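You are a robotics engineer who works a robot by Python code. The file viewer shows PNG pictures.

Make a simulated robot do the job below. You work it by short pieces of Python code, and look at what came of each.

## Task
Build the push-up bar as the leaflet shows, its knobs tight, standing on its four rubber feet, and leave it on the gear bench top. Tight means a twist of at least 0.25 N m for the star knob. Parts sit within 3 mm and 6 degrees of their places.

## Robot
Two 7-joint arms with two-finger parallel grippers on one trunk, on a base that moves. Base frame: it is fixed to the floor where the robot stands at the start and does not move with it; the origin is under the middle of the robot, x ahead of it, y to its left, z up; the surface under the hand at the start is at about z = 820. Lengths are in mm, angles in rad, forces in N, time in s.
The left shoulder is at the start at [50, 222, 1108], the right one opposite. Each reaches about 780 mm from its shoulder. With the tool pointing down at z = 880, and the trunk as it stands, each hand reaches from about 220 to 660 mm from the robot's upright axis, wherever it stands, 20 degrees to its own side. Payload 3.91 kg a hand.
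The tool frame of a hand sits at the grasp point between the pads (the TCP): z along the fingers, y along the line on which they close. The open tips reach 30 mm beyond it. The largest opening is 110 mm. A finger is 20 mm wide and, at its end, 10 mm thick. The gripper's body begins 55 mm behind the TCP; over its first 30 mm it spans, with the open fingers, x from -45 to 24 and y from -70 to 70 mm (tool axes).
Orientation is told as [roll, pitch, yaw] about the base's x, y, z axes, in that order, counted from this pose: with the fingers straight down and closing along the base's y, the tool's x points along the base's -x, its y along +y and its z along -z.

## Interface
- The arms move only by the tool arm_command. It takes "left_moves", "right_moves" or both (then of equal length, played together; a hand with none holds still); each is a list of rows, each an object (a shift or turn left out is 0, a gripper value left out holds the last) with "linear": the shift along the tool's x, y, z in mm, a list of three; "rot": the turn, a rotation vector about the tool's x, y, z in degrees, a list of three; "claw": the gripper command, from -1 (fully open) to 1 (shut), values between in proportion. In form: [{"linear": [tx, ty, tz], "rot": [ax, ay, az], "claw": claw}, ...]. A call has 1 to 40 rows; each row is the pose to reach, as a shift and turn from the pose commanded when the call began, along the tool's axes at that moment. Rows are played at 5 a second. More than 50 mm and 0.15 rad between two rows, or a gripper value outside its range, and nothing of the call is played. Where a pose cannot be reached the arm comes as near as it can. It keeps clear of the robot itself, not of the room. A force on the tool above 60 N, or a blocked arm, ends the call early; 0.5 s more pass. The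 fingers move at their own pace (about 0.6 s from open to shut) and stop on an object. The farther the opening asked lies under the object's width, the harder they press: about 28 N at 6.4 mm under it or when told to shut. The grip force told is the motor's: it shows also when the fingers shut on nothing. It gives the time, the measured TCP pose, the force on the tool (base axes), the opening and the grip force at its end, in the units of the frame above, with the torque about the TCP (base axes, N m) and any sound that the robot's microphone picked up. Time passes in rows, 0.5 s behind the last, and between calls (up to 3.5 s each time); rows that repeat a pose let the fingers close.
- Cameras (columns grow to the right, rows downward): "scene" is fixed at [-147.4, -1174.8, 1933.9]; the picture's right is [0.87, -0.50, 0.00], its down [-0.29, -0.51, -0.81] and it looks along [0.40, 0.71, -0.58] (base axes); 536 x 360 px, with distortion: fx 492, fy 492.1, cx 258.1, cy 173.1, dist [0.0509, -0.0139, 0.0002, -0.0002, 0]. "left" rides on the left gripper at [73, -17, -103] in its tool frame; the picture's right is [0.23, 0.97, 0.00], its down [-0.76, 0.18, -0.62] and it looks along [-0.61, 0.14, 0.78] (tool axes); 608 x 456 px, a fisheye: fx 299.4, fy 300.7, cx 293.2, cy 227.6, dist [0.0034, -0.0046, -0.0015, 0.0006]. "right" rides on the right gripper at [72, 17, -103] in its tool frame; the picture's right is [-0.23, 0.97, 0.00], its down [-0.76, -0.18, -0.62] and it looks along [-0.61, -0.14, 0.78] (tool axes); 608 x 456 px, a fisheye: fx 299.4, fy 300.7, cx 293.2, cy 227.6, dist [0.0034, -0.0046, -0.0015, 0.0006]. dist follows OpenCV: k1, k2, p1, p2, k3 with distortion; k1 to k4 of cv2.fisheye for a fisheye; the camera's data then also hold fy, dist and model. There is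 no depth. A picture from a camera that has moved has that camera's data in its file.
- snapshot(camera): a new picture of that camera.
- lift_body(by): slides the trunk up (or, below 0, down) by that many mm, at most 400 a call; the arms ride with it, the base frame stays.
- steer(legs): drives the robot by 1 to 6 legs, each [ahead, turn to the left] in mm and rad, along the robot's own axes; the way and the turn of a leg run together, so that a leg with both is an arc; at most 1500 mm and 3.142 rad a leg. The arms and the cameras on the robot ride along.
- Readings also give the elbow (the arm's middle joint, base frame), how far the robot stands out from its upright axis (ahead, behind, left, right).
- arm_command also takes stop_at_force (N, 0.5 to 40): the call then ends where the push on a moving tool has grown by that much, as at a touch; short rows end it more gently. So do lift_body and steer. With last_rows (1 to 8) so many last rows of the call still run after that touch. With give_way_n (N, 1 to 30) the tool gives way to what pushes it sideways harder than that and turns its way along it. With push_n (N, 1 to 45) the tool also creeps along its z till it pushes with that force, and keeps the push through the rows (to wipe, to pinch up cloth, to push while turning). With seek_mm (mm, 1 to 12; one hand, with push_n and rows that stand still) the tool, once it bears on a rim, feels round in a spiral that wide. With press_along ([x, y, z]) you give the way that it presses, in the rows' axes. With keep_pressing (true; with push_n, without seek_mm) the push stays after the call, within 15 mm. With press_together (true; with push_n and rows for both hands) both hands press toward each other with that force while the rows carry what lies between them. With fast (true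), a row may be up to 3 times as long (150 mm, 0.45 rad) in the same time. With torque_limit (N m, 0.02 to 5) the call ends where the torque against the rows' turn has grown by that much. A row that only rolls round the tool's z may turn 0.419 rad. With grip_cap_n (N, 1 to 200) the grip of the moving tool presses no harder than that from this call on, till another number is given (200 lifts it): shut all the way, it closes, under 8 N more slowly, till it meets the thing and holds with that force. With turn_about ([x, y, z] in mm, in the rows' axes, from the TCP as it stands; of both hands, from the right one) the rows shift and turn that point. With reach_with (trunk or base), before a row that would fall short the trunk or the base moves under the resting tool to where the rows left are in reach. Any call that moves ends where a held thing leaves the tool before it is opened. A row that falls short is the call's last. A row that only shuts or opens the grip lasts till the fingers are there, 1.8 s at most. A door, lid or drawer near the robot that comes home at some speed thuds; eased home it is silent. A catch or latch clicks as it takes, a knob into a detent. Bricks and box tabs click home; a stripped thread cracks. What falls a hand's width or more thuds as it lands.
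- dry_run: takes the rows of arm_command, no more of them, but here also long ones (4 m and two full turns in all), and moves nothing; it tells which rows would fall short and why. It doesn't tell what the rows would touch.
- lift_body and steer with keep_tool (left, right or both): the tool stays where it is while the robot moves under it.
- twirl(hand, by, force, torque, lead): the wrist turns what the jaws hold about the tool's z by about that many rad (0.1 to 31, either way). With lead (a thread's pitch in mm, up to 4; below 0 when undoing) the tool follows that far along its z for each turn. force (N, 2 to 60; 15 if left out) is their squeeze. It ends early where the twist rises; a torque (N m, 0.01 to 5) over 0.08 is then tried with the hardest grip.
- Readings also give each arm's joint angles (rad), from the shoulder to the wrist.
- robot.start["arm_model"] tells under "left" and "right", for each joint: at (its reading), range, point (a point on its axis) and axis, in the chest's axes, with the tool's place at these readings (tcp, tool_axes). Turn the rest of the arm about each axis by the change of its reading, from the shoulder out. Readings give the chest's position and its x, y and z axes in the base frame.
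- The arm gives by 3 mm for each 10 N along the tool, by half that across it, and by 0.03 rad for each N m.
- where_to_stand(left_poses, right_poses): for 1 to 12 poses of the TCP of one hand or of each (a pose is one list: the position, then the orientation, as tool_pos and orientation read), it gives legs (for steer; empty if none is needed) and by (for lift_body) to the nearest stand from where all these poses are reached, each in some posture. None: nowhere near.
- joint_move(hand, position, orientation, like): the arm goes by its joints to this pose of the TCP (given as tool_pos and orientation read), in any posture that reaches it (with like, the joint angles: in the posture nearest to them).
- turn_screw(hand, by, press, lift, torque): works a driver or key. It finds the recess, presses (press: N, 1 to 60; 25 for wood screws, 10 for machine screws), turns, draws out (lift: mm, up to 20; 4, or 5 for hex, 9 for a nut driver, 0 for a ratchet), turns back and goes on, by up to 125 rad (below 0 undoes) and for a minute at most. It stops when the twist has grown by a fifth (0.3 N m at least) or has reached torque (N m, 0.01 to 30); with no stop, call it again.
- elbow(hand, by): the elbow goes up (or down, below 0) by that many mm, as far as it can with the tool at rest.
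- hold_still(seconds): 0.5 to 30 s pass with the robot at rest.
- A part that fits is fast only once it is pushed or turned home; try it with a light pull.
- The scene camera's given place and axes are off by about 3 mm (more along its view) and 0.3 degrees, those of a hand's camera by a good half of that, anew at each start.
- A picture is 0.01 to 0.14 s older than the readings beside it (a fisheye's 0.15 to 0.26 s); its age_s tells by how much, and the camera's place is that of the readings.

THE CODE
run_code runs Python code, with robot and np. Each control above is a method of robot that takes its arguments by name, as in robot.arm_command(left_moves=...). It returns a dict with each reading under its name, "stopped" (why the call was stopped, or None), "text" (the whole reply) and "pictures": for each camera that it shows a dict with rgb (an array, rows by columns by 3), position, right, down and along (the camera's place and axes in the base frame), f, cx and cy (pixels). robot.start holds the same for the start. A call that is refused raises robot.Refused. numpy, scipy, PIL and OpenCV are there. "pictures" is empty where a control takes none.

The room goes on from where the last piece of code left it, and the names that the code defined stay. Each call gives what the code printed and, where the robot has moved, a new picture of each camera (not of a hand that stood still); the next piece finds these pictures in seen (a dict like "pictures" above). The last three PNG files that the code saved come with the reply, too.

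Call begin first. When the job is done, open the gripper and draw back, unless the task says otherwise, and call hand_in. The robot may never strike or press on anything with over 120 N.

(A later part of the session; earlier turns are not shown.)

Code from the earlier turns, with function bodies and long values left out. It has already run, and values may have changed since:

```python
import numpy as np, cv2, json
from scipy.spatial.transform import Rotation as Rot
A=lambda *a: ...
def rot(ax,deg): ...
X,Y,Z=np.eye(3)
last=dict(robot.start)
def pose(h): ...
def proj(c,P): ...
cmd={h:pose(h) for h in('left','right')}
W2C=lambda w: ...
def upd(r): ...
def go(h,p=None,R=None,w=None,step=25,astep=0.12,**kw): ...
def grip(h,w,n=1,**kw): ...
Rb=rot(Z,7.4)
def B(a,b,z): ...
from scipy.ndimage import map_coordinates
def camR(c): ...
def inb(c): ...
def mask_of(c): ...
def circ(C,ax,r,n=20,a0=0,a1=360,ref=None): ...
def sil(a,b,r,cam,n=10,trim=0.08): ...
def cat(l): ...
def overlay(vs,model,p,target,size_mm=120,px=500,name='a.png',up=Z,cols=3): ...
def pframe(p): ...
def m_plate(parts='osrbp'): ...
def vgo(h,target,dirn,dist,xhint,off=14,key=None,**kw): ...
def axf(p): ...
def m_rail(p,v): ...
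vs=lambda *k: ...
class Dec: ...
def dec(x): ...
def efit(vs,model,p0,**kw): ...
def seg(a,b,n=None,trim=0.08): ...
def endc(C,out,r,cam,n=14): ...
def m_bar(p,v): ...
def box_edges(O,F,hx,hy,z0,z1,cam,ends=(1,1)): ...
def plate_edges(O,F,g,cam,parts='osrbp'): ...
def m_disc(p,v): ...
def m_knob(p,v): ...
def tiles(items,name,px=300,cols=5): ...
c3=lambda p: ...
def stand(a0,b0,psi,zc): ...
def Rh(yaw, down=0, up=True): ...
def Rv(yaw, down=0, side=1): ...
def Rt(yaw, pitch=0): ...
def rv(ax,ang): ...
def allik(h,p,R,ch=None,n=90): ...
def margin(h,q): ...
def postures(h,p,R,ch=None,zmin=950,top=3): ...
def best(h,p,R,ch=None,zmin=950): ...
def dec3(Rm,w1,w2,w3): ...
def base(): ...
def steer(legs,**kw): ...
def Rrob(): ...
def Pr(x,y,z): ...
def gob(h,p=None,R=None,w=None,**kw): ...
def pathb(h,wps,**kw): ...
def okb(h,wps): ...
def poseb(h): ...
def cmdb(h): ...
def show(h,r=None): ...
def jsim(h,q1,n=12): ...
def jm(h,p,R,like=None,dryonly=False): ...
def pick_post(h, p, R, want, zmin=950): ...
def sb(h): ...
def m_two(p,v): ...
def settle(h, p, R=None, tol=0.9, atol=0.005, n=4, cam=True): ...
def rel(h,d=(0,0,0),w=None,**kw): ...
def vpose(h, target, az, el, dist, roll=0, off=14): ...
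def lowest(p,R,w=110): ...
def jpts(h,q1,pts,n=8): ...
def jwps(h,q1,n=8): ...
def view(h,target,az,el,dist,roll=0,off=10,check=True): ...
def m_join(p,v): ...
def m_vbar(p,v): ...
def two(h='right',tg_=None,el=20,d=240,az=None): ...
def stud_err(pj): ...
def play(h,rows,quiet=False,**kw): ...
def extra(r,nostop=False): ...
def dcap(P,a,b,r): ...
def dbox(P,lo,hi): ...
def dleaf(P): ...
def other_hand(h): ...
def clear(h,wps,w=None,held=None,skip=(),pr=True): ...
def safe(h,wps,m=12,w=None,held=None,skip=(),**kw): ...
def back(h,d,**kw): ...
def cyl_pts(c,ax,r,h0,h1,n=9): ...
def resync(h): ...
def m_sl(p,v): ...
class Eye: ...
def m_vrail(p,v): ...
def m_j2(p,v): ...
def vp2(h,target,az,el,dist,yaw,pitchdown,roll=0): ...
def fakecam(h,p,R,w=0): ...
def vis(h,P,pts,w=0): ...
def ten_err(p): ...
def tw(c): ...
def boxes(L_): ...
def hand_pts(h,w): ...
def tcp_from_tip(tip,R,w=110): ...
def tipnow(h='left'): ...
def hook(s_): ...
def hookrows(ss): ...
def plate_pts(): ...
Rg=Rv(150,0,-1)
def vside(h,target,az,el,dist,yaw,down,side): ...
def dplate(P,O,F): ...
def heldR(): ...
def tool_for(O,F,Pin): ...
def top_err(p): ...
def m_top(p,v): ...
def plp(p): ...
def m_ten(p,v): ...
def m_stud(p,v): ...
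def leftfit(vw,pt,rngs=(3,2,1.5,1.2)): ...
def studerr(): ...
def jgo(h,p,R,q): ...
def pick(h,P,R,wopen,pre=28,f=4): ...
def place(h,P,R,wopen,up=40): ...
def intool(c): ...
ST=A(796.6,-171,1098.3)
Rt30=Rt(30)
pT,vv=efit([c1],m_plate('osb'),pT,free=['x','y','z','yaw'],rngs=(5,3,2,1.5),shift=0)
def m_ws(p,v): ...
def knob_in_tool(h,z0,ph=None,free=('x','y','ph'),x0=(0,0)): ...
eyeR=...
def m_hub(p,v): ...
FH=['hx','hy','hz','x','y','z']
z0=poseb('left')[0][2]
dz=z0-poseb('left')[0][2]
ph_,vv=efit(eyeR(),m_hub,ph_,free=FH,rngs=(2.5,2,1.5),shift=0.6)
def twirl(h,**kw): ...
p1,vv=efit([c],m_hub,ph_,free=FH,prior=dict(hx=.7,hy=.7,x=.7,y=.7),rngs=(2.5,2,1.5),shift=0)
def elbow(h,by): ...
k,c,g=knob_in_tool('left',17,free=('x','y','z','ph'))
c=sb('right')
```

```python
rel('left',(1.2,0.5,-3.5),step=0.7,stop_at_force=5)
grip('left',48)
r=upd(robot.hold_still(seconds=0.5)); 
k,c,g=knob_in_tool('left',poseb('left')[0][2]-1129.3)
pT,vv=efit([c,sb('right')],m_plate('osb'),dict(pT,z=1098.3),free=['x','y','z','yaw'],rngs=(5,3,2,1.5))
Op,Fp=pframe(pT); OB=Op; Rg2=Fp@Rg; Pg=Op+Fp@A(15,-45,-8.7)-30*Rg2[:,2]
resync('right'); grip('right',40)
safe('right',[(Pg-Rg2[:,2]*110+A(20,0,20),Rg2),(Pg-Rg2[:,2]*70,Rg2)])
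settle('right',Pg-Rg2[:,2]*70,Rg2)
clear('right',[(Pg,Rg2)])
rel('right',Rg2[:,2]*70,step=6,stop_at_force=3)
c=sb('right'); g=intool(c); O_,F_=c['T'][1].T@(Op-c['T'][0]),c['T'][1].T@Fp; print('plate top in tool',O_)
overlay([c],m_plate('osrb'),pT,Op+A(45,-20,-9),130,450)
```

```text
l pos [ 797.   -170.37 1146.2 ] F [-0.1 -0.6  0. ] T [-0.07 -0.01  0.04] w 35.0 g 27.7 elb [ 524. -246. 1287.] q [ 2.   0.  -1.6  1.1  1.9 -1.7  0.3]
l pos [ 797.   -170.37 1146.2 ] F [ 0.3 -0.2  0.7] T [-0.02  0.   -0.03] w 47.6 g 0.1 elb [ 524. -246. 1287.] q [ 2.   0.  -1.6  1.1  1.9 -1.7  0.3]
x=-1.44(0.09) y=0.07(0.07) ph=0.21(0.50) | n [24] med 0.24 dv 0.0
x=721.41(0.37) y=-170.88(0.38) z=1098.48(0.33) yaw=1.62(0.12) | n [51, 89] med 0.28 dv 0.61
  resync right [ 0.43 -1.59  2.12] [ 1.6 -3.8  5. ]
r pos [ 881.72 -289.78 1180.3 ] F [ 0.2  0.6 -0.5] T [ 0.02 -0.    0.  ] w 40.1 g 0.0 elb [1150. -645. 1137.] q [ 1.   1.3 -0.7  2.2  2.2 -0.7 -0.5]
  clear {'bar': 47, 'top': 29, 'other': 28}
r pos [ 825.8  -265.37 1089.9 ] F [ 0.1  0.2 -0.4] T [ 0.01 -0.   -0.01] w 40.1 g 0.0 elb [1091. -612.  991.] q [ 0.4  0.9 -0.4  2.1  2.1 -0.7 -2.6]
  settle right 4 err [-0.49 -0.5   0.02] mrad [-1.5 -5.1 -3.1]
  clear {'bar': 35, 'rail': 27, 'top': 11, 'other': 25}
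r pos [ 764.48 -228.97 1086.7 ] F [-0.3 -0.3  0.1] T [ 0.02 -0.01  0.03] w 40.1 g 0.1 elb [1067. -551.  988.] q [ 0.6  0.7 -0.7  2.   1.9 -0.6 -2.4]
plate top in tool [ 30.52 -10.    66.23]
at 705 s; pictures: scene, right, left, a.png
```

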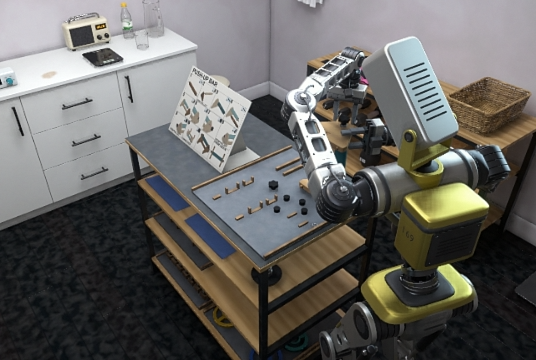

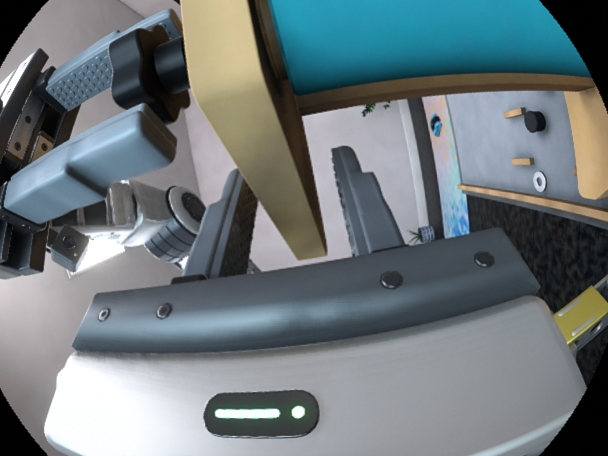

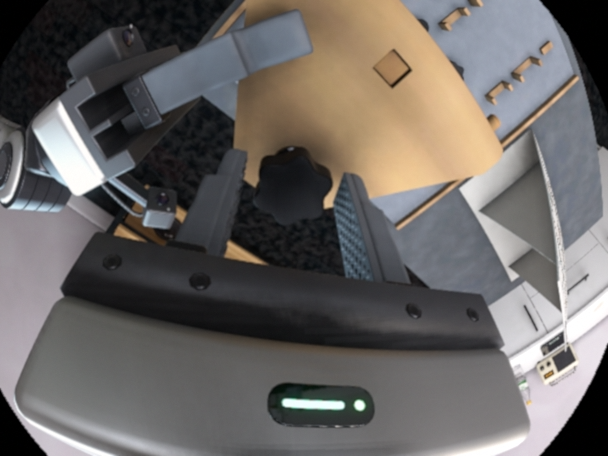

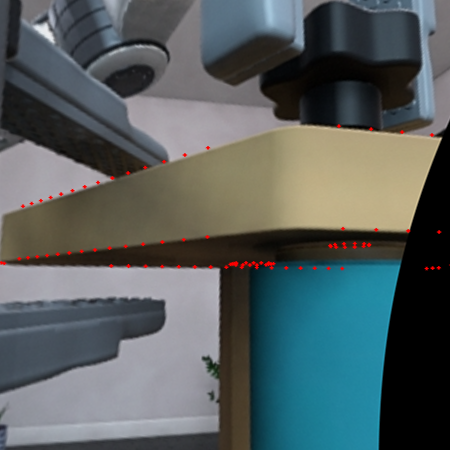

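```python
rel('right',(0,0,0.8),quiet=True); grip('right',24,quiet=True); grip('right',0,2)
def center_knob(h,ztop,tol=0.5):
    for it in range(4):
        k,c,g=knob_in_tool(h,poseb(h)[0][2]-ztop,ph=kph[0]); kph[0]=k['ph']
        if abs(k['x'])<tol and abs(k['y'])<tol*1.4: break
        rel(h,c['T'][1]@A(k['x']*0.75,k['y']*0.75,0),quiet=True)
    return k
kph=[0]; k=center_knob('left',1129.3)
r=grip('left',48); print([l for l in r['text'].split('\n') if 'allow' in l])
p,R=cmdb('left')
for deg in(-150,-120,-90,90,120,150):
    print(deg,okb('left',[(p,R@rot(Z,deg/2)),(p,R@rot(Z,deg))]))
```

```text
r pos [ 764.96 -229.13 1089.9 ] F [ 0.6 -0.3  0.6] T [ 0.01 -0.05 -0.02] w 17.4 g 27.9 elb [1072. -550.  988.] q [ 0.6  0.7 -0.7  2.   1.9 -0.6 -2.4]
x=-1.80(0.10) y=0.71(0.08) ph=-0.86(0.53) | n [25] med 0.37 dv 0.0
x=-1.46(0.10) y=0.49(0.08) ph=-0.71(0.52) | n [24] med 0.38 dv 0.0
x=0.03(0.08) y=-0.02(0.08) ph=0.69(0.49) | n [27] med 0.37 dv 0.0
l pos [ 798.12 -168.7  1146.  ] F [0.2 0.6 0.6] T [-0.   -0.02  0.  ] w 47.6 g 0.0 elb [ 522. -247. 1287.] q [ 2.   0.  -1.6  1.1  1.9 -1.7  0.3]
["left joints allow a turn about the tool's z of: [3.316, -2.793]"]
-150 True
-120 True
-90 True
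90 True
120 True
150 True
at 710 s; pictures: scene, right
```

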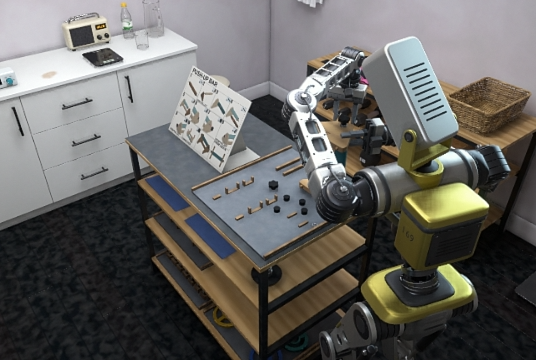

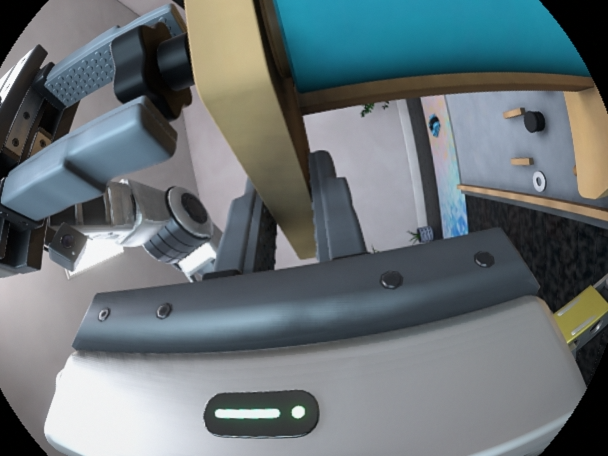

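```python
Rk0=cmd['left'][1].copy()
def roll_to(h,R0_,a0,a1,w=None,stepdeg=20,**kw):
    p=cmd[h][0]; n=int(np.ceil(abs(a1-a0)/stepdeg))
    rows=[(p,R0_@rot(Z,a0+(a1-a0)*(i+1)/n),None if w is None else W2C(w)) for i in range(n)]
    return rows
def rollnow(h,R0_): return np.degrees(Rot.from_matrix(R0_.T@pose(h)[1]).as_rotvec()[2])
def do_roll(h,deg,stepdeg=20,**kw):
    # rows relative to the commanded pose, in pieces under 180 degrees
    out=None; left_=deg
    while abs(left_)>1e-6:
        d=np.clip(left_,-160,160) if abs(left_)<=160 else np.sign(left_)*120; n=int(np.ceil(abs(d)/stepdeg)); left_-=d
        out=upd(getattr(robot,'arm_command')(**{h+'_moves':[{'rot':[0,0,float(d*(i+1)/n)]} for i in range(n)]},**kw))
        cmd[h]=(cmd[h][0],cmd[h][1]@rot(Z,d)); extra(out)
        if out['stopped']: cmd[h]=pose(h); break
    if 'push_n' in kw: cmd[h]=(pose(h)[0],cmd[h][1])
    return out
shots=[sb('right')]
do_roll('left',-120); grip('left',0,2)
r=do_roll('left',240,stepdeg=15,push_n=12,torque_limit=0.15); show('left'); print(rollnow('left',Rk0))
shots.append(sb('right'))
overlay(shots,None,None,ST+A(0,0,15),70,450)
```

```text
l pos [ 798.17 -168.3  1145.8 ] F [-1.2  0.4  2.8] T [-0.   -0.02  0.02] w 34.7 g 28.2 elb [ 525. -259. 1317.] q [ 2.1  0.  -1.9  1.1  2.1 -1.6  2.4]
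l pos [ 797.15 -169.98 1145.2 ] F [-0.9 -1.4 11.8] T [-0.25 -0.13  0.05] w 34.6 g 27.8 elb [ 528. -232. 1246.] q [ 1.8  0.  -1.4  1.1  1.7 -1.9 -1.7]
120.35268873781
at 718 s; pictures: scene, left, a.png
```

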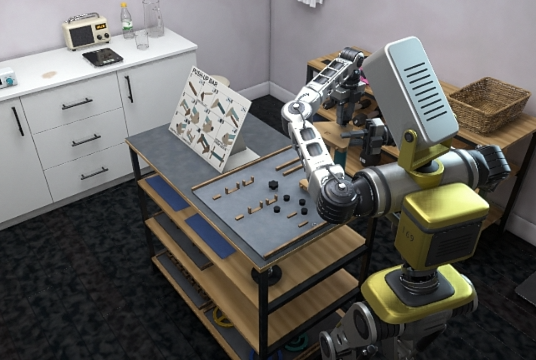

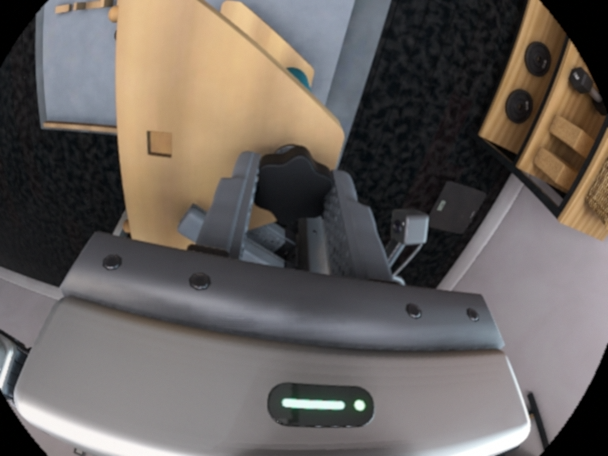

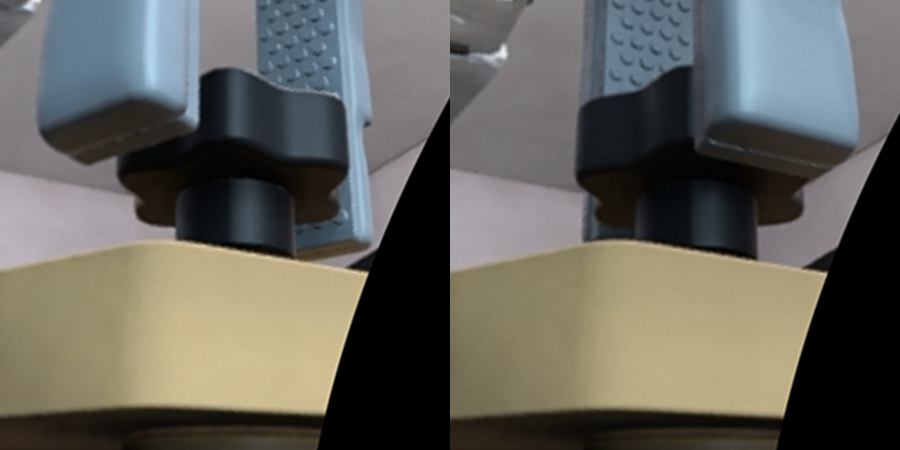

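```python
def stroke(h,deg=240,push=12,tl=0.15,wopen=48):
    grip(h,wopen,quiet=True); upd(robot.hold_still(seconds=0.5)); cmd[h]=(pose(h)[0],cmd[h][1])
    do_roll(h,-deg); grip(h,0,2,quiet=True)
    r=do_roll(h,deg,stepdeg=15,push_n=push,torque_limit=tl); show(h); return r
for i in range(3):
    r=stroke('left')
    if r['stopped']: break
shots.append(sb('right'))
overlay(shots,None,None,ST+A(0,0,15),70,400)
```

```text
l pos [ 797.4  -168.81 1137.7 ] F [-1.1 -3.2 10.7] T [-0.16 -0.11  0.06] w 34.8 g 27.7 elb [ 530. -228. 1236.] q [ 1.8  0.  -1.3  1.1  1.6 -1.9 -1.7]
l pos [ 796.96 -168.35 1130.  ] F [-1.6 -1.4 13. ] T [-0.21 -0.04  0.05] w 34.7 g 28.6 elb [ 527. -229. 1231.] q [ 1.8  0.  -1.3  1.1  1.6 -1.9 -1.7]
  >> stopped in row 4 (left hand): the torque grew by the amount asked; the commanded pose is now the measured one
l pos [ 798.69 -168.17 1130.3 ] F [-0.1 -2.1  1.3] T [-0.1  -0.08  0.01] w 35.5 g 28.0 elb [ 522. -234. 1261.] q [ 1.9  0.  -1.5  1.1  1.8 -1.8  1.9]
at 745 s; pictures: scene, left, a.png
```

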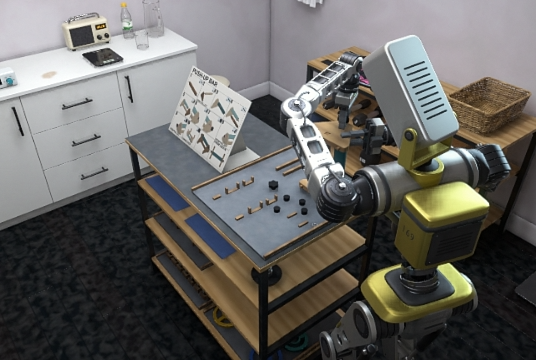

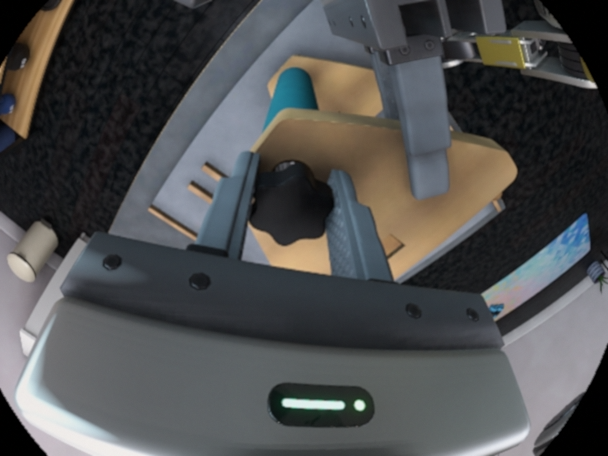

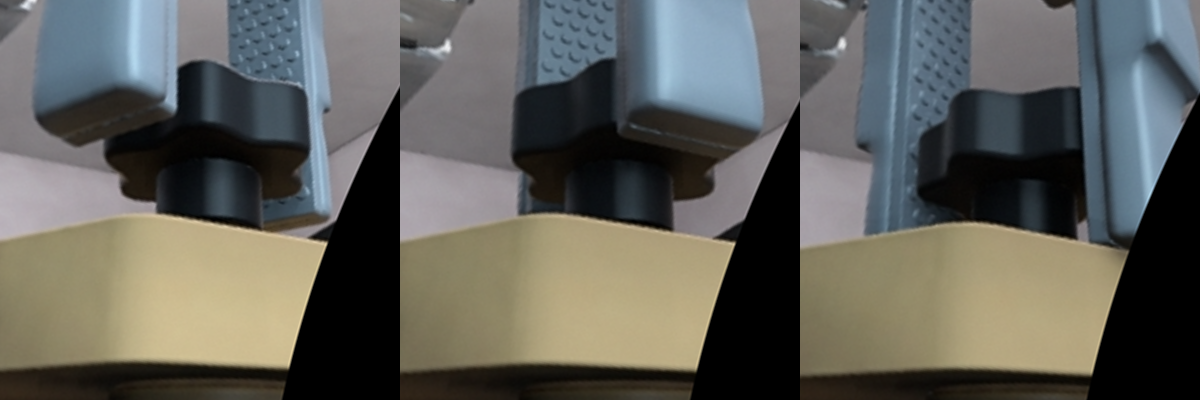

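```python
grip('left',48); rel('left',(0,0,14),step=3)
print(rollnow('left',Rk0))
go('left',cmd['left'][0],Rk0,astep=0.14); resync('left'); gob('left',cmdb('left')[0],Rt30,quiet=True)
c=sb('left'); c2=sb('right'); show('right')
pT,vv=efit([c],m_plate('osb'),dict(pT,z=1098.4),free=['x','y','yaw'],rngs=(6,4,3,2,1.5),shift=0)
best_=None
for ph in(0,15,30,45):
    k,_=efit([c],m_knob,dict(x=797,y=-169,z=1127,r=17.4,amp=1.85,ph=ph),free=['x','y','ph'],rngs=(4,3,2,1.5),shift=0)
overlay([c],lambda p,v:m_plate('osb')(pT,v)+m_knob(k,v),None,ST+A(-20,0,15),170,600)
```

```text
l pos [ 798.59 -168.16 1130.2 ] F [-0.1 -0.5  2.4] T [-0.04 -0.05 -0.01] w 47.7 g 0.0 elb [ 522. -232. 1256.] q [ 1.8  0.  -1.5  1.1  1.8 -1.8  1.9]
l pos [ 797.65 -168.44 1142.7 ] F [-0.8 -0.5  0.6] T [-0.   -0.03  0.03] w 48.2 g 0.0 elb [ 525. -239. 1264.] q [ 1.9  0.  -1.5  1.1  1.8 -1.8  1.9]
-88.83142974083336
l pos [ 796.39 -169.58 1142.6 ] F [0.4 1.5 0.2] T [-0.02  0.02 -0.04] w 48.2 g 0.1 elb [ 527. -235. 1260.] q [ 1.9  0.  -1.4  1.1  1.7 -1.8  0.4]
  resync left [2.08 0.88 1.6 ] [-2.8 -0.4  1.5]
r pos [ 765.06 -229.14 1089.2 ] F [-0.4 -1.1  0.5] T [-0.01 -0.11  0.01] w 17.4 g 28.1 elb [1072. -552.  989.] q [ 0.6  0.7 -0.7  2.1  1.9 -0.6 -2.4]
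x=720.41(0.07) y=-173.12(0.07) yaw=4.32(0.14) | n [47] med 0.22 dv 0.0
x=797.80(0.10) y=-166.89(0.08) ph=0.70(0.53) | n [24] med 0.42 dv 0.0
x=797.40(0.15) y=-168.42(0.12) ph=14.39(0.66) | n [11] med 0.21 dv 0.0
x=796.61(0.12) y=-169.39(0.14) ph=34.02(0.72) | n [10] med 0.25 dv 0.0
x=797.11(0.12) y=-168.68(0.10) ph=43.46(0.71) | n [10] med 0.08 dv 0.0
at 752 s; pictures: scene, left, a.png
```

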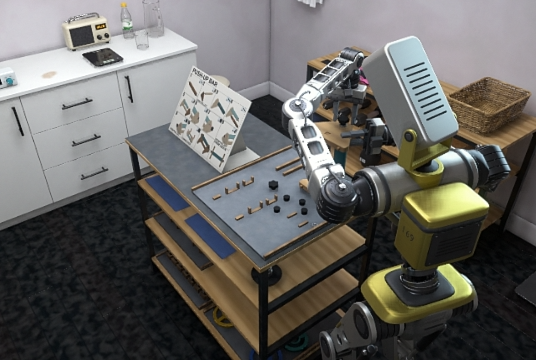

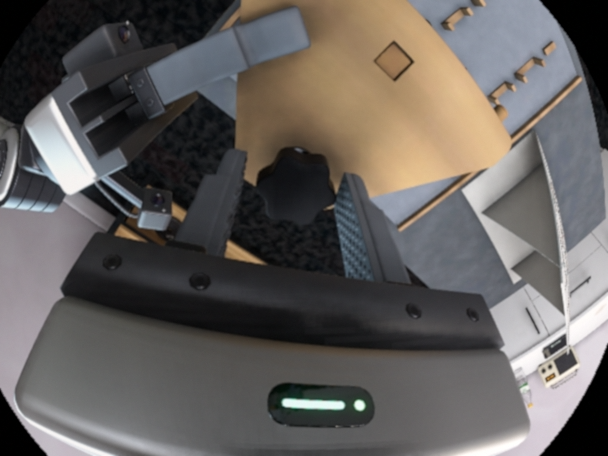

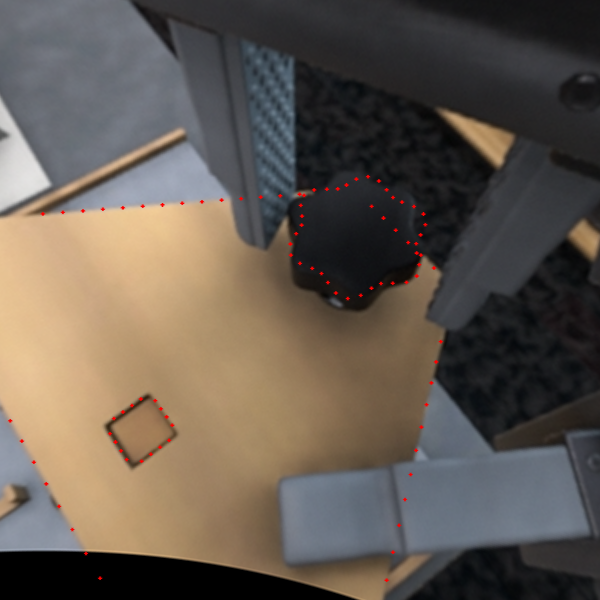

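```python
def about(h,C,Rm,d=(0,0,0),**kw):
    p,R=cmdb(h); C=np.array(C,float); return gob(h,C+Rm@(p-C)+A(*d),Rm@R,**kw)
about('right',(758,-170.3,1090),rot(Z,-3.9),astep=0.02,step=2,stop_at_force=5)
c=sb('left'); pT,vv=efit([c],m_plate('osb'),dict(pT,x=720.3,y=-170.5,yaw=0.5),free=['x','y','yaw'],rngs=(6,4,3,2,1.5),shift=0)
def escore(v,model,p):
    P,Tn=cat(model(p,v)); uv=proj(v,P); t=proj(v,P+Tn*0.2)-uv; t/=np.linalg.norm(t,axis=1,keepdims=True)+1e-9; nn=np.c_[-t[:,1],t[:,0]]
    im=v['rgb'].astype(np.float32); f=lambda q:np.stack([map_coordinates(im[...,ch],[q[:,1],q[:,0]],order=1,mode='nearest') for ch in range(3)],-1)
    g=np.linalg.norm(f(uv+nn)-f(uv-nn),axis=1); return np.sqrt(g).mean()
def knob_fit(v,x,y,z,free=('x','y','ph'),**kw):
    o=[]
    for ph in range(0,60,10):
        k,_=efit([v],m_knob,dict(x=x,y=y,z=z,r=17.4,amp=1.85,ph=ph,**kw),free=list(free),rngs=(4,3,2,1.5),shift=0,verbose=False); o.append((escore(v,m_knob,k),k))
    s_,k=max(o,key=lambda a:a[0]); k['ph']=(k['ph']+30)%60-30; print('  knob x %.2f y %.2f z %.2f ph %.1f score %.2f'%(k['x'],k['y'],k['z'],k['ph'],s_)); return k
Kxy=c3(pT)+rot(Z,pT['yaw'])@A(76.3,0,0); k=knob_fit(c,Kxy[0],Kxy[1],1127); print(Kxy)
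overlay([c],lambda p,v:m_plate('osb')(pT,v)+m_knob(k,v),None,ST+A(-10,0,15),130,450)
```

```text
r pos [ 761.27 -229.56 1089.  ] F [ 0.2 -0.1  0.7] T [ 0.01 -0.1   0.02] w 17.4 g 28.1 elb [1076. -554.  990.] q [ 0.6  0.7 -0.7  2.1  1.8 -0.5 -2.3]
x=719.70(0.06) y=-170.79(0.07) yaw=0.76(0.12) | n [49] med 0.22 dv 0.0
  knob x 796.82 y -170.03 z 1127.00 ph 3.7 score 4.65
[ 795.99 -169.78 1098.4 ]
at 753 s; pictures: scene, right, a.png
```

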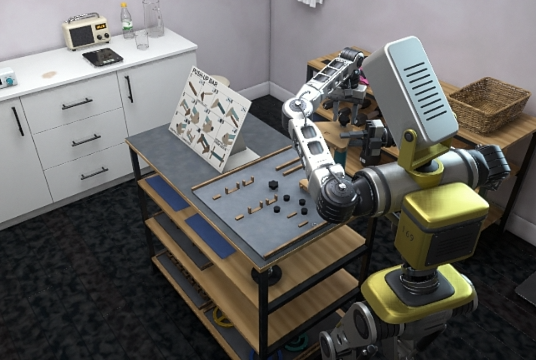

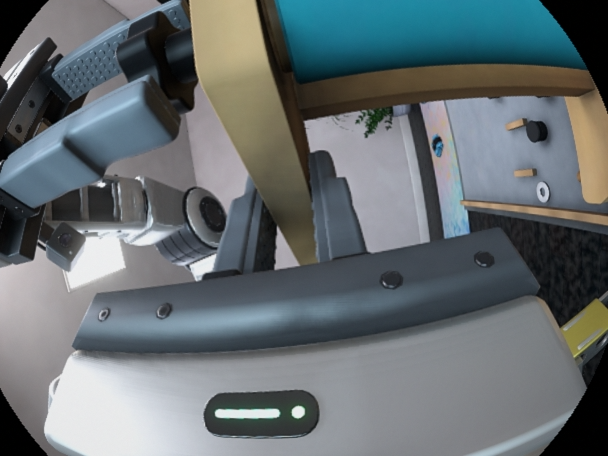

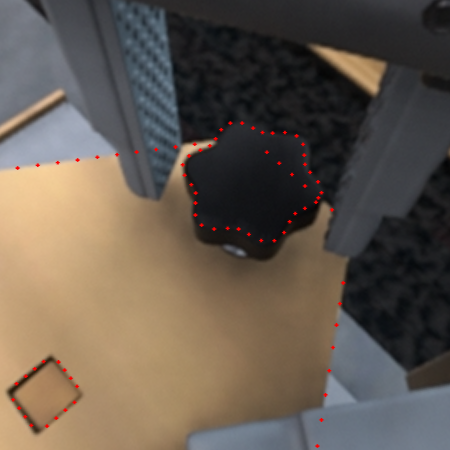

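```python
import inspect
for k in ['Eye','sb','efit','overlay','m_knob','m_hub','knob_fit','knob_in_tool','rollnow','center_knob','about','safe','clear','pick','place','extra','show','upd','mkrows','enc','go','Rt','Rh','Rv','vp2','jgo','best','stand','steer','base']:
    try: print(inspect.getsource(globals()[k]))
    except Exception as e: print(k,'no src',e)
from PIL import Image
cl=sb('left'); cr=sb('right'); cs=robot.snapshot(camera='scene')['pictures']['scene']
Image.fromarray(np.hstack([cl['rgb'],cr['rgb']])).save('a.png'); Image.fromarray(cs['rgb']).resize((1072,720)).save('b.png')
show('left'); show('right')
```

```text
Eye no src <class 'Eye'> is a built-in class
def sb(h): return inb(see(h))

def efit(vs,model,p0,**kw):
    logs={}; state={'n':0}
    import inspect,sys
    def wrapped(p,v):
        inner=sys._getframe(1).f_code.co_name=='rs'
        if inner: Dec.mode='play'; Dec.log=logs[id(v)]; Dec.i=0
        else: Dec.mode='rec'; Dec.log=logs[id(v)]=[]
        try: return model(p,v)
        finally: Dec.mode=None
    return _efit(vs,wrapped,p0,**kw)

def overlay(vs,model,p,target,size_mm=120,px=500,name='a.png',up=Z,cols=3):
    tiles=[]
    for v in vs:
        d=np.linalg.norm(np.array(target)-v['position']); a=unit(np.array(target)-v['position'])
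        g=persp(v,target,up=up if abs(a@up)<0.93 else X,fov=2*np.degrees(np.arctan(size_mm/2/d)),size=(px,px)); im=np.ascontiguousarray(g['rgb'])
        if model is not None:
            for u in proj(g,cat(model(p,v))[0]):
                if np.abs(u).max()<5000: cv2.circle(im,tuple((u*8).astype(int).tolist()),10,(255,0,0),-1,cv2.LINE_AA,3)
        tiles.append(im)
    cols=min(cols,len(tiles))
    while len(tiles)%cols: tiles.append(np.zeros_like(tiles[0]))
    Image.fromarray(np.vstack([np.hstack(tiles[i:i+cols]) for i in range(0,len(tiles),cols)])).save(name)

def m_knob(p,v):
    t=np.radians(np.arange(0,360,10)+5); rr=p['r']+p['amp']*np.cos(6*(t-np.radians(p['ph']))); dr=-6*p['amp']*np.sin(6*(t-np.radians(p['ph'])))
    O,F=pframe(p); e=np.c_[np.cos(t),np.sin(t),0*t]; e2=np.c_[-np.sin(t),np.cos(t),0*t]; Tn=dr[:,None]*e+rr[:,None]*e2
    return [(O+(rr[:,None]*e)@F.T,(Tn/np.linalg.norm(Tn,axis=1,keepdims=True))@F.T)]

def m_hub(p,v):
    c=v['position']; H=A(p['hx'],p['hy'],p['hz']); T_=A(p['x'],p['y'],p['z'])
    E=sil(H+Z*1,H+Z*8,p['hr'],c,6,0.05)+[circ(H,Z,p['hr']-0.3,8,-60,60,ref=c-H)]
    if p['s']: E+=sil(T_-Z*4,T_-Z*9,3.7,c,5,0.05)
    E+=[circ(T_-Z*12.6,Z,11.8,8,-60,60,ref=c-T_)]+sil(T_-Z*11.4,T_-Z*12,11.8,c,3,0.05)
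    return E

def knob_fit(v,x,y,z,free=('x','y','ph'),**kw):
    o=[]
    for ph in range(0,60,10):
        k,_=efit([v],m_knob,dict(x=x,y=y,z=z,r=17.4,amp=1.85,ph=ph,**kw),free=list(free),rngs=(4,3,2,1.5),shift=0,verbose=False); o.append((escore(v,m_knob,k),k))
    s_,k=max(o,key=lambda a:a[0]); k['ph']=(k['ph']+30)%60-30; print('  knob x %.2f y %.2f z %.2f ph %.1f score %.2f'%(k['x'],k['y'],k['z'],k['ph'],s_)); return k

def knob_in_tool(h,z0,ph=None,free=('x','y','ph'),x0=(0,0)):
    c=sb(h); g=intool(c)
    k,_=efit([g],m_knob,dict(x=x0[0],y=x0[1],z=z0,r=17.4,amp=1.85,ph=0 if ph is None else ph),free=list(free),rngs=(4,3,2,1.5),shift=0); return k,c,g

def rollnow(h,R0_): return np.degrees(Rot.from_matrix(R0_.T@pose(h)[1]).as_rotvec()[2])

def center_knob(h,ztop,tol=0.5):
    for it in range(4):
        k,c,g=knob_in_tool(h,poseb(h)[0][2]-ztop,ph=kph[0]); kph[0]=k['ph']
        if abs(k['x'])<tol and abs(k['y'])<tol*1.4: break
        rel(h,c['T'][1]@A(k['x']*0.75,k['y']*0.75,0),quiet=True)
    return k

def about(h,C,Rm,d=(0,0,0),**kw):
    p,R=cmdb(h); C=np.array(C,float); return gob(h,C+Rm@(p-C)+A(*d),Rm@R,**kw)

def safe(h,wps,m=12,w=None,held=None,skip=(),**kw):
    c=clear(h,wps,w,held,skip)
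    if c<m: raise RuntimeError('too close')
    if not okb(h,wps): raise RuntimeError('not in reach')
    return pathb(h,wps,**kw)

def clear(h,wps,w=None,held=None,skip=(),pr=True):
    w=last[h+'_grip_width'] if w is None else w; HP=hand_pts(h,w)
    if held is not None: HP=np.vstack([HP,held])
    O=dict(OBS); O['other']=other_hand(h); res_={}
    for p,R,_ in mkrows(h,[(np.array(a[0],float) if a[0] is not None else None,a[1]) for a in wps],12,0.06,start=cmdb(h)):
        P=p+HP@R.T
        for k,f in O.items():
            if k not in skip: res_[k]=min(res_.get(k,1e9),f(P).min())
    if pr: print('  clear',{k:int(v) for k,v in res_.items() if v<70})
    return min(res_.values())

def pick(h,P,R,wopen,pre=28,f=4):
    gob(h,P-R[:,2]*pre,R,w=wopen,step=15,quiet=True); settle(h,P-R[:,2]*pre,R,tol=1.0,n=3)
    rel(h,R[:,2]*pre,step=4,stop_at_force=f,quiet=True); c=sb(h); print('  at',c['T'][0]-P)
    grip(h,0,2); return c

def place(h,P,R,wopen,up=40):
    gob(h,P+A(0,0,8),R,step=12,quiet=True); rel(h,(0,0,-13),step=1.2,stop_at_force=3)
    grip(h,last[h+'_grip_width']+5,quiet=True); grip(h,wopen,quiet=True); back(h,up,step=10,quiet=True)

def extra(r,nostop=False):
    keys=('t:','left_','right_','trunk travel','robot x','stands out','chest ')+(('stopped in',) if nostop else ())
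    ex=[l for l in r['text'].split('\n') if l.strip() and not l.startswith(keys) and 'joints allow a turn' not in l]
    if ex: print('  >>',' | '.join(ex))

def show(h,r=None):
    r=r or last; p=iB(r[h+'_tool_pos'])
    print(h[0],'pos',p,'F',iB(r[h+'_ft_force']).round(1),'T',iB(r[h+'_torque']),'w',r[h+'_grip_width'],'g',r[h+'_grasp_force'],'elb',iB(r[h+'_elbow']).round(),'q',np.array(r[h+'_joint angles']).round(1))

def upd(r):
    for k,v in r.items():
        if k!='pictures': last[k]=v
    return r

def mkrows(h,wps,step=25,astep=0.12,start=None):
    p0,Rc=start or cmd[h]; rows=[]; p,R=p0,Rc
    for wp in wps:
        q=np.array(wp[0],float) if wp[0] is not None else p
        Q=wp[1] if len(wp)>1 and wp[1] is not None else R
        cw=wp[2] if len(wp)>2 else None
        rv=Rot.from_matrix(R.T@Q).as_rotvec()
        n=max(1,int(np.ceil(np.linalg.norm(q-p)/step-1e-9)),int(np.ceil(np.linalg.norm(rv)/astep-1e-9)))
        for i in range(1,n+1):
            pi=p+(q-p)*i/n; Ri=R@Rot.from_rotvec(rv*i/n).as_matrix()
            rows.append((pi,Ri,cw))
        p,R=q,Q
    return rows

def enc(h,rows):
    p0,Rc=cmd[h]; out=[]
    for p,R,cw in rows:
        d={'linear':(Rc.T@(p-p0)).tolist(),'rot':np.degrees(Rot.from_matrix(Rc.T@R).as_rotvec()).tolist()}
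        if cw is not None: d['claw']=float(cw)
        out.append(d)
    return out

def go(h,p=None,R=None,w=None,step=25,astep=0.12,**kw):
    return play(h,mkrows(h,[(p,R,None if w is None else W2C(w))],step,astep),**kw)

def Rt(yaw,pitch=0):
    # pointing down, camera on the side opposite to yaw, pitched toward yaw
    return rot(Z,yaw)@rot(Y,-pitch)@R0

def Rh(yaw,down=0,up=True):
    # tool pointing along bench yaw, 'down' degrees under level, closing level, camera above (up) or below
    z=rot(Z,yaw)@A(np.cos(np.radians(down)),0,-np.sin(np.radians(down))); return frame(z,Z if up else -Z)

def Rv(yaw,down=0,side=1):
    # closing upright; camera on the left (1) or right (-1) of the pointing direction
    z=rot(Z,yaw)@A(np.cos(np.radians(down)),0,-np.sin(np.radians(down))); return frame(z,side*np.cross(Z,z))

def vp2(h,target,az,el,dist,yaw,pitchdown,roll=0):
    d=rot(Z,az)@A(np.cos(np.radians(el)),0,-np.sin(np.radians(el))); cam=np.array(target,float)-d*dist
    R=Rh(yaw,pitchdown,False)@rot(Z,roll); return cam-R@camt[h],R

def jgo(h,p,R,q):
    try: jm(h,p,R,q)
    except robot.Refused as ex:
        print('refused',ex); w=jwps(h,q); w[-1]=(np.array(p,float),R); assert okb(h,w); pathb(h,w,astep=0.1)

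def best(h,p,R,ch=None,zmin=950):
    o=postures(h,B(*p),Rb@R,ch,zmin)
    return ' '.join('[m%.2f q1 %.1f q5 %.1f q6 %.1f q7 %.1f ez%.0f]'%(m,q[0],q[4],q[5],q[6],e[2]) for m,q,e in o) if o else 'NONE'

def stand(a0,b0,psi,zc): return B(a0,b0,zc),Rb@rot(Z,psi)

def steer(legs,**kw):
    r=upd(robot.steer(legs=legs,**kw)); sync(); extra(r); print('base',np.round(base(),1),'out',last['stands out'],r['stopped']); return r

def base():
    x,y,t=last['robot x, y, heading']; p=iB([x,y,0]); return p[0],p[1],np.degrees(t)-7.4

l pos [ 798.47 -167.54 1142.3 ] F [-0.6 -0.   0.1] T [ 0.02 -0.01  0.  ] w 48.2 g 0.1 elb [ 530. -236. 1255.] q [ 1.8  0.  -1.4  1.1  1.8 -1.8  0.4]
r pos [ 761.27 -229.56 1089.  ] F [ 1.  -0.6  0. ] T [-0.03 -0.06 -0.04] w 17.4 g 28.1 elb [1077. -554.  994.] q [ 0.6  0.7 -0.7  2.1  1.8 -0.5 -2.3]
at 754 s; pictures: scene, a.png, b.png
```

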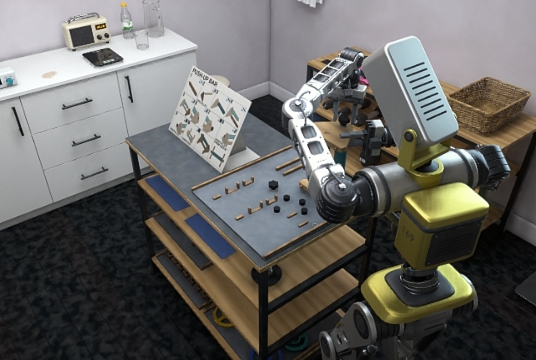

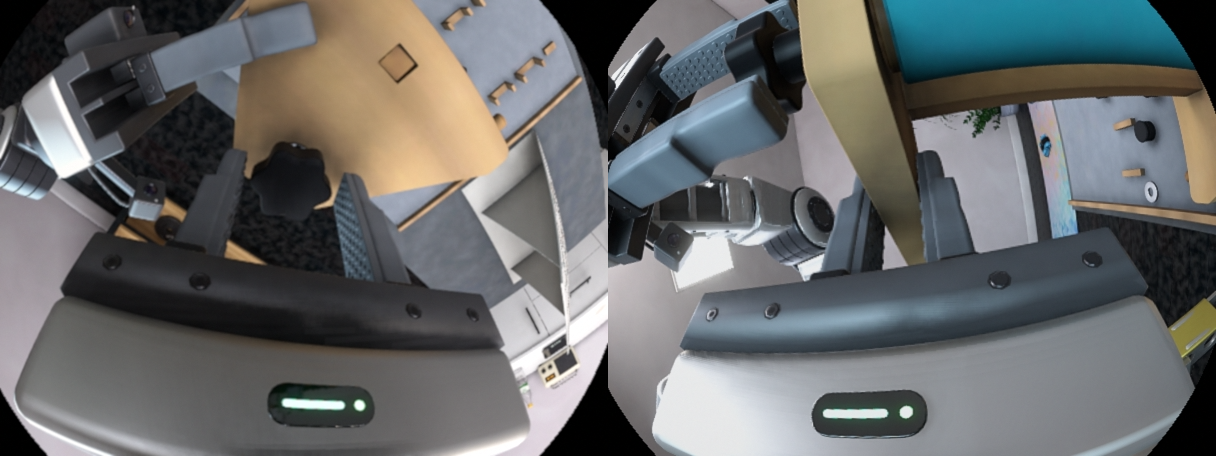

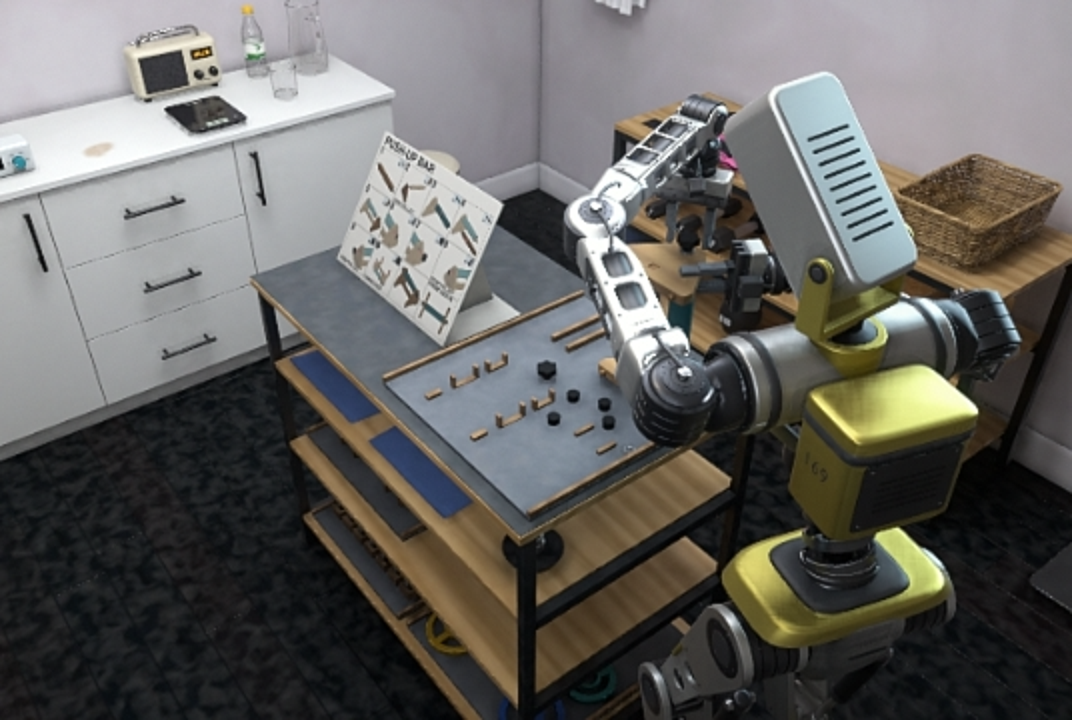

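```python
print(cmdb('left')[0], cl['T'][0], rollnow('left',Rb@Rt(30)))
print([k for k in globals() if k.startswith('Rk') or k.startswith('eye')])
k=knob_fit(cl,796.8,-170,1127)
def roll_path(h,P,Rbase,r0,r1,w=None,stepdeg=20):
    n=max(1,int(np.ceil(abs(r1-r0)/stepdeg))); out=None
    # pieces under 160 deg
    angs=np.linspace(r0,r1,n+1)[1:]
    for i in range(0,n,7):
        rows=[(B(*P),Rb@Rbase@rot(Z,a),None if w is None else W2C(w)) for a in angs[i:i+7]]
        out=play(h,rows,quiet=True)
        if out['stopped']: print('STOP',out['stopped']); break
    return out
KP=A(k['x'],k['y'],1142.5)
gob('left',KP,Rt(30),quiet=True)
r0=-(k['ph']+120-30)   # tool yaw = 30 - roll = ph+120
roll_path('left',KP,Rt(30),0,r0)
c=sb('left'); print(c['T'][0]-KP); k2=knob_fit(c,796.8,-170,1127)
overlay([c],m_knob,k2,A(796.8,-170,1127),100,500)
show('left')
```

```text
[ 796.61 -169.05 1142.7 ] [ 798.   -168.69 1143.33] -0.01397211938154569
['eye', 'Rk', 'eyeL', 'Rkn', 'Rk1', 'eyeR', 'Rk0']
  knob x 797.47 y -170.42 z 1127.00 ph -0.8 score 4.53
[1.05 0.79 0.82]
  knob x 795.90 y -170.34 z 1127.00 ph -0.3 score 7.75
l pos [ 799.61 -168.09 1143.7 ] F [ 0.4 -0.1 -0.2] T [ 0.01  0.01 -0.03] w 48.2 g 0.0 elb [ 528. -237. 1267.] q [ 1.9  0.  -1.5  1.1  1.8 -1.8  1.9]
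at 757 s; pictures: scene, left, a.png
```

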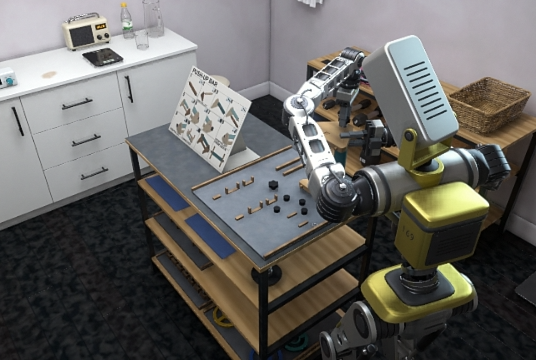

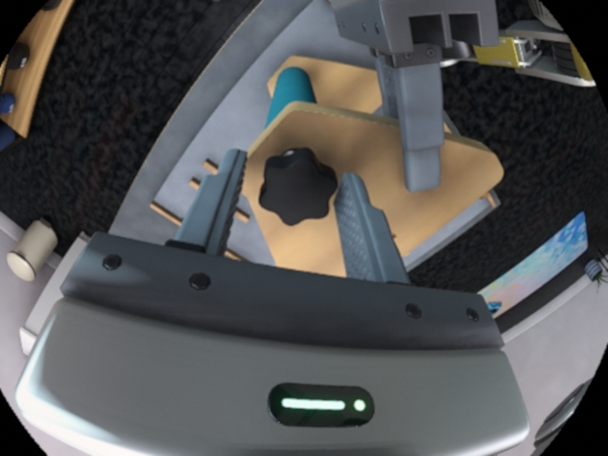

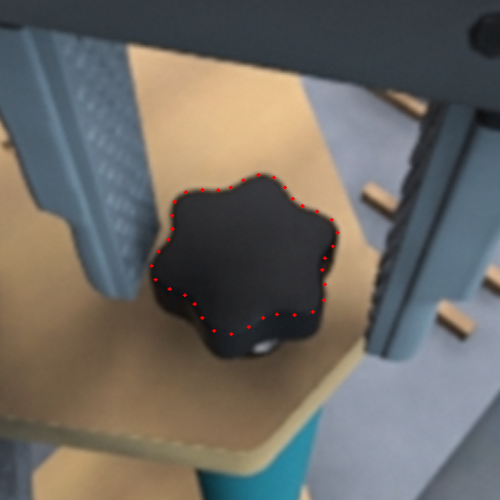

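```python
def ktool(h,zt,ph0=None):
    c=sb(h); g=intool(c); k=knob_fit(g,0,0,zt); return k,c
k,c=ktool('left',c['T'][0][2]-1127)
d=c['T'][1]@A(k['x'],k['y'],0); print(d)
rel('left',d*0.8-Z*0.5,quiet=True)
k,c=ktool('left',poseb('left')[0][2]-1127)
KP=cmdb('left')[0].copy(); print(KP)
eyeR_=None
def stroke2(h,deg=240,push=12,tl=0.2):
    grip(h,0,2,quiet=True); show(h)
    r=do_roll(h,deg,stepdeg=15,push_n=push,torque_limit=tl); show(h); return r
r=stroke2('left')
print(r['stopped'], rollnow('left',Rb@Rt(30)))
cr=sb('right')
overlay([cr],None,None,A(796.8,-170,1110),80,600,up=Z)
```

```text
knob x -0.51 y 2.38 z 16.32 ph -0.8 score 7.72
[-2.33 -0.71  0.01]
  knob x -1.22 y 0.51 z 16.30 ph -1.9 score 7.69
[ 795.61 -170.98 1142.01]
l pos [ 796.66 -170.63 1143.2 ] F [ 0.2 -0.2  0.8] T [-0.01 -0.01  0.03] w 35.0 g 28.3 elb [ 526. -237. 1265.] q [ 1.9  0.  -1.5  1.1  1.8 -1.8  1.9]
l pos [ 797.12 -170.18 1141.6 ] F [ 1.4  0.4 12.3] T [-0.15 -0.17  0.04] w 34.9 g 27.2 elb [ 531. -229. 1231.] q [ 1.7  0.  -1.2  1.1  1.6 -1.9 -2.2]
None 150.55909952342355
at 764 s; pictures: scene, left, a.png
```

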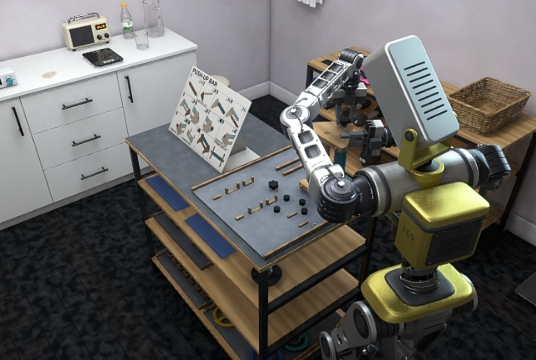

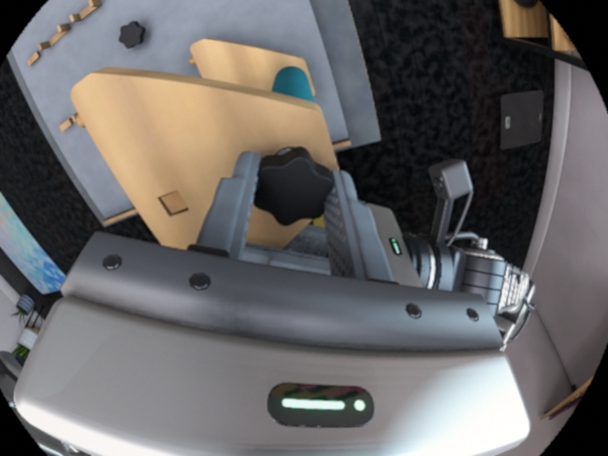

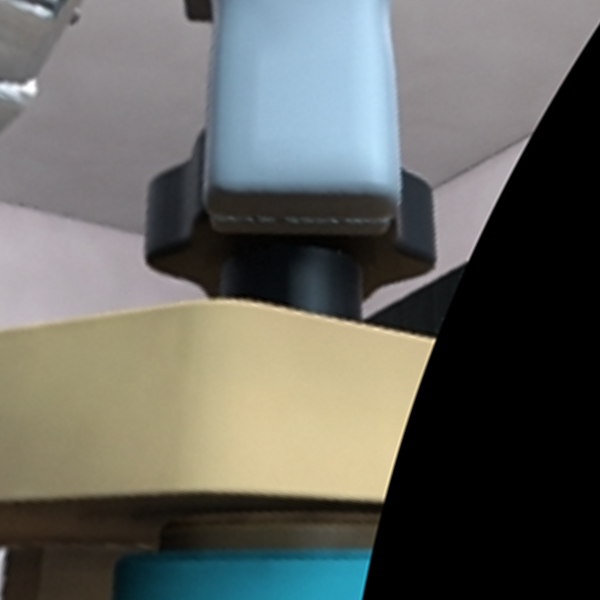

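```python
def regrip(h,KP,Rbase,r_to,wopen=48):
    r_now=np.degrees(np.arctan2(*(lambda M:(M[1,0],M[0,0]))(Rbase.T@cmdb(h)[1])))
    if r_now<r_to-1: r_now+=360
    gob(h,KP,Rbase@rot(Z,r_now),quiet=True)      # let go of the push first
    grip(h,wopen,quiet=True)
    roll_path(h,KP,Rbase,r_now,r_to)
    return r_now
pics=[]
for i in range(3):
    rn=regrip('left',KP,Rt(30),r0)
    k,c=ktool('left',poseb('left')[0][2]-1126); pics.append(sb('right'))
    r=stroke2('left'); print(i,rn,r['stopped'])
    if r['stopped']: break
    KP=KP-Z*0.8
pics.append(sb('right'))
overlay(pics,None,None,A(796.8,-170,1110),70,450,up=Z,cols=4)
```

```text
knob x 0.45 y -1.19 z 7.80 ph -0.7 score 8.35
l pos [ 797.01 -170.27 1134.2 ] F [ 0.5  0.2 -0.1] T [-0.06  0.04  0.03] w 34.7 g 27.8 elb [ 520. -236. 1283.] q [ 1.9  0.  -1.6  1.1  1.9 -1.7  1.9]
l pos [ 795.02 -170.01 1132.5 ] F [ 1.2  1.3 11.4] T [-0.19 -0.13  0.02] w 34.6 g 28.2 elb [ 528. -227. 1229.] q [ 1.7  0.  -1.3  1.1  1.6 -1.9 -2.2]
0 150.7509628878395 None
  knob x -1.44 y -0.41 z 9.40 ph -0.2 score 8.02
l pos [ 797.35 -171.52 1135.4 ] F [ 0.7 -0.1 -0.7] T [-0.01 -0.05 -0.02] w 34.7 g 28.2 elb [ 522. -244. 1300.] q [ 2.   0.  -1.7  1.1  2.  -1.6  1.9]
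  >> stopped in row 8 (left hand): the torque grew by the amount asked; the commanded pose is now the measured one
l pos [ 797.73 -170.16 1134.8 ] F [-1.2  0.7  0.5] T [-0.07 -0.   -0.21] w 34.7 g 28.1 elb [ 526. -228. 1238.] q [ 1.8  0.  -1.3  1.1  1.6 -1.9 -2.2]
1 150.7509628878395 stopped in row 8 (left hand): the torque grew by the amount asked; the commanded pose is now the measured one
at 787 s; pictures: scene, left, a.png
```

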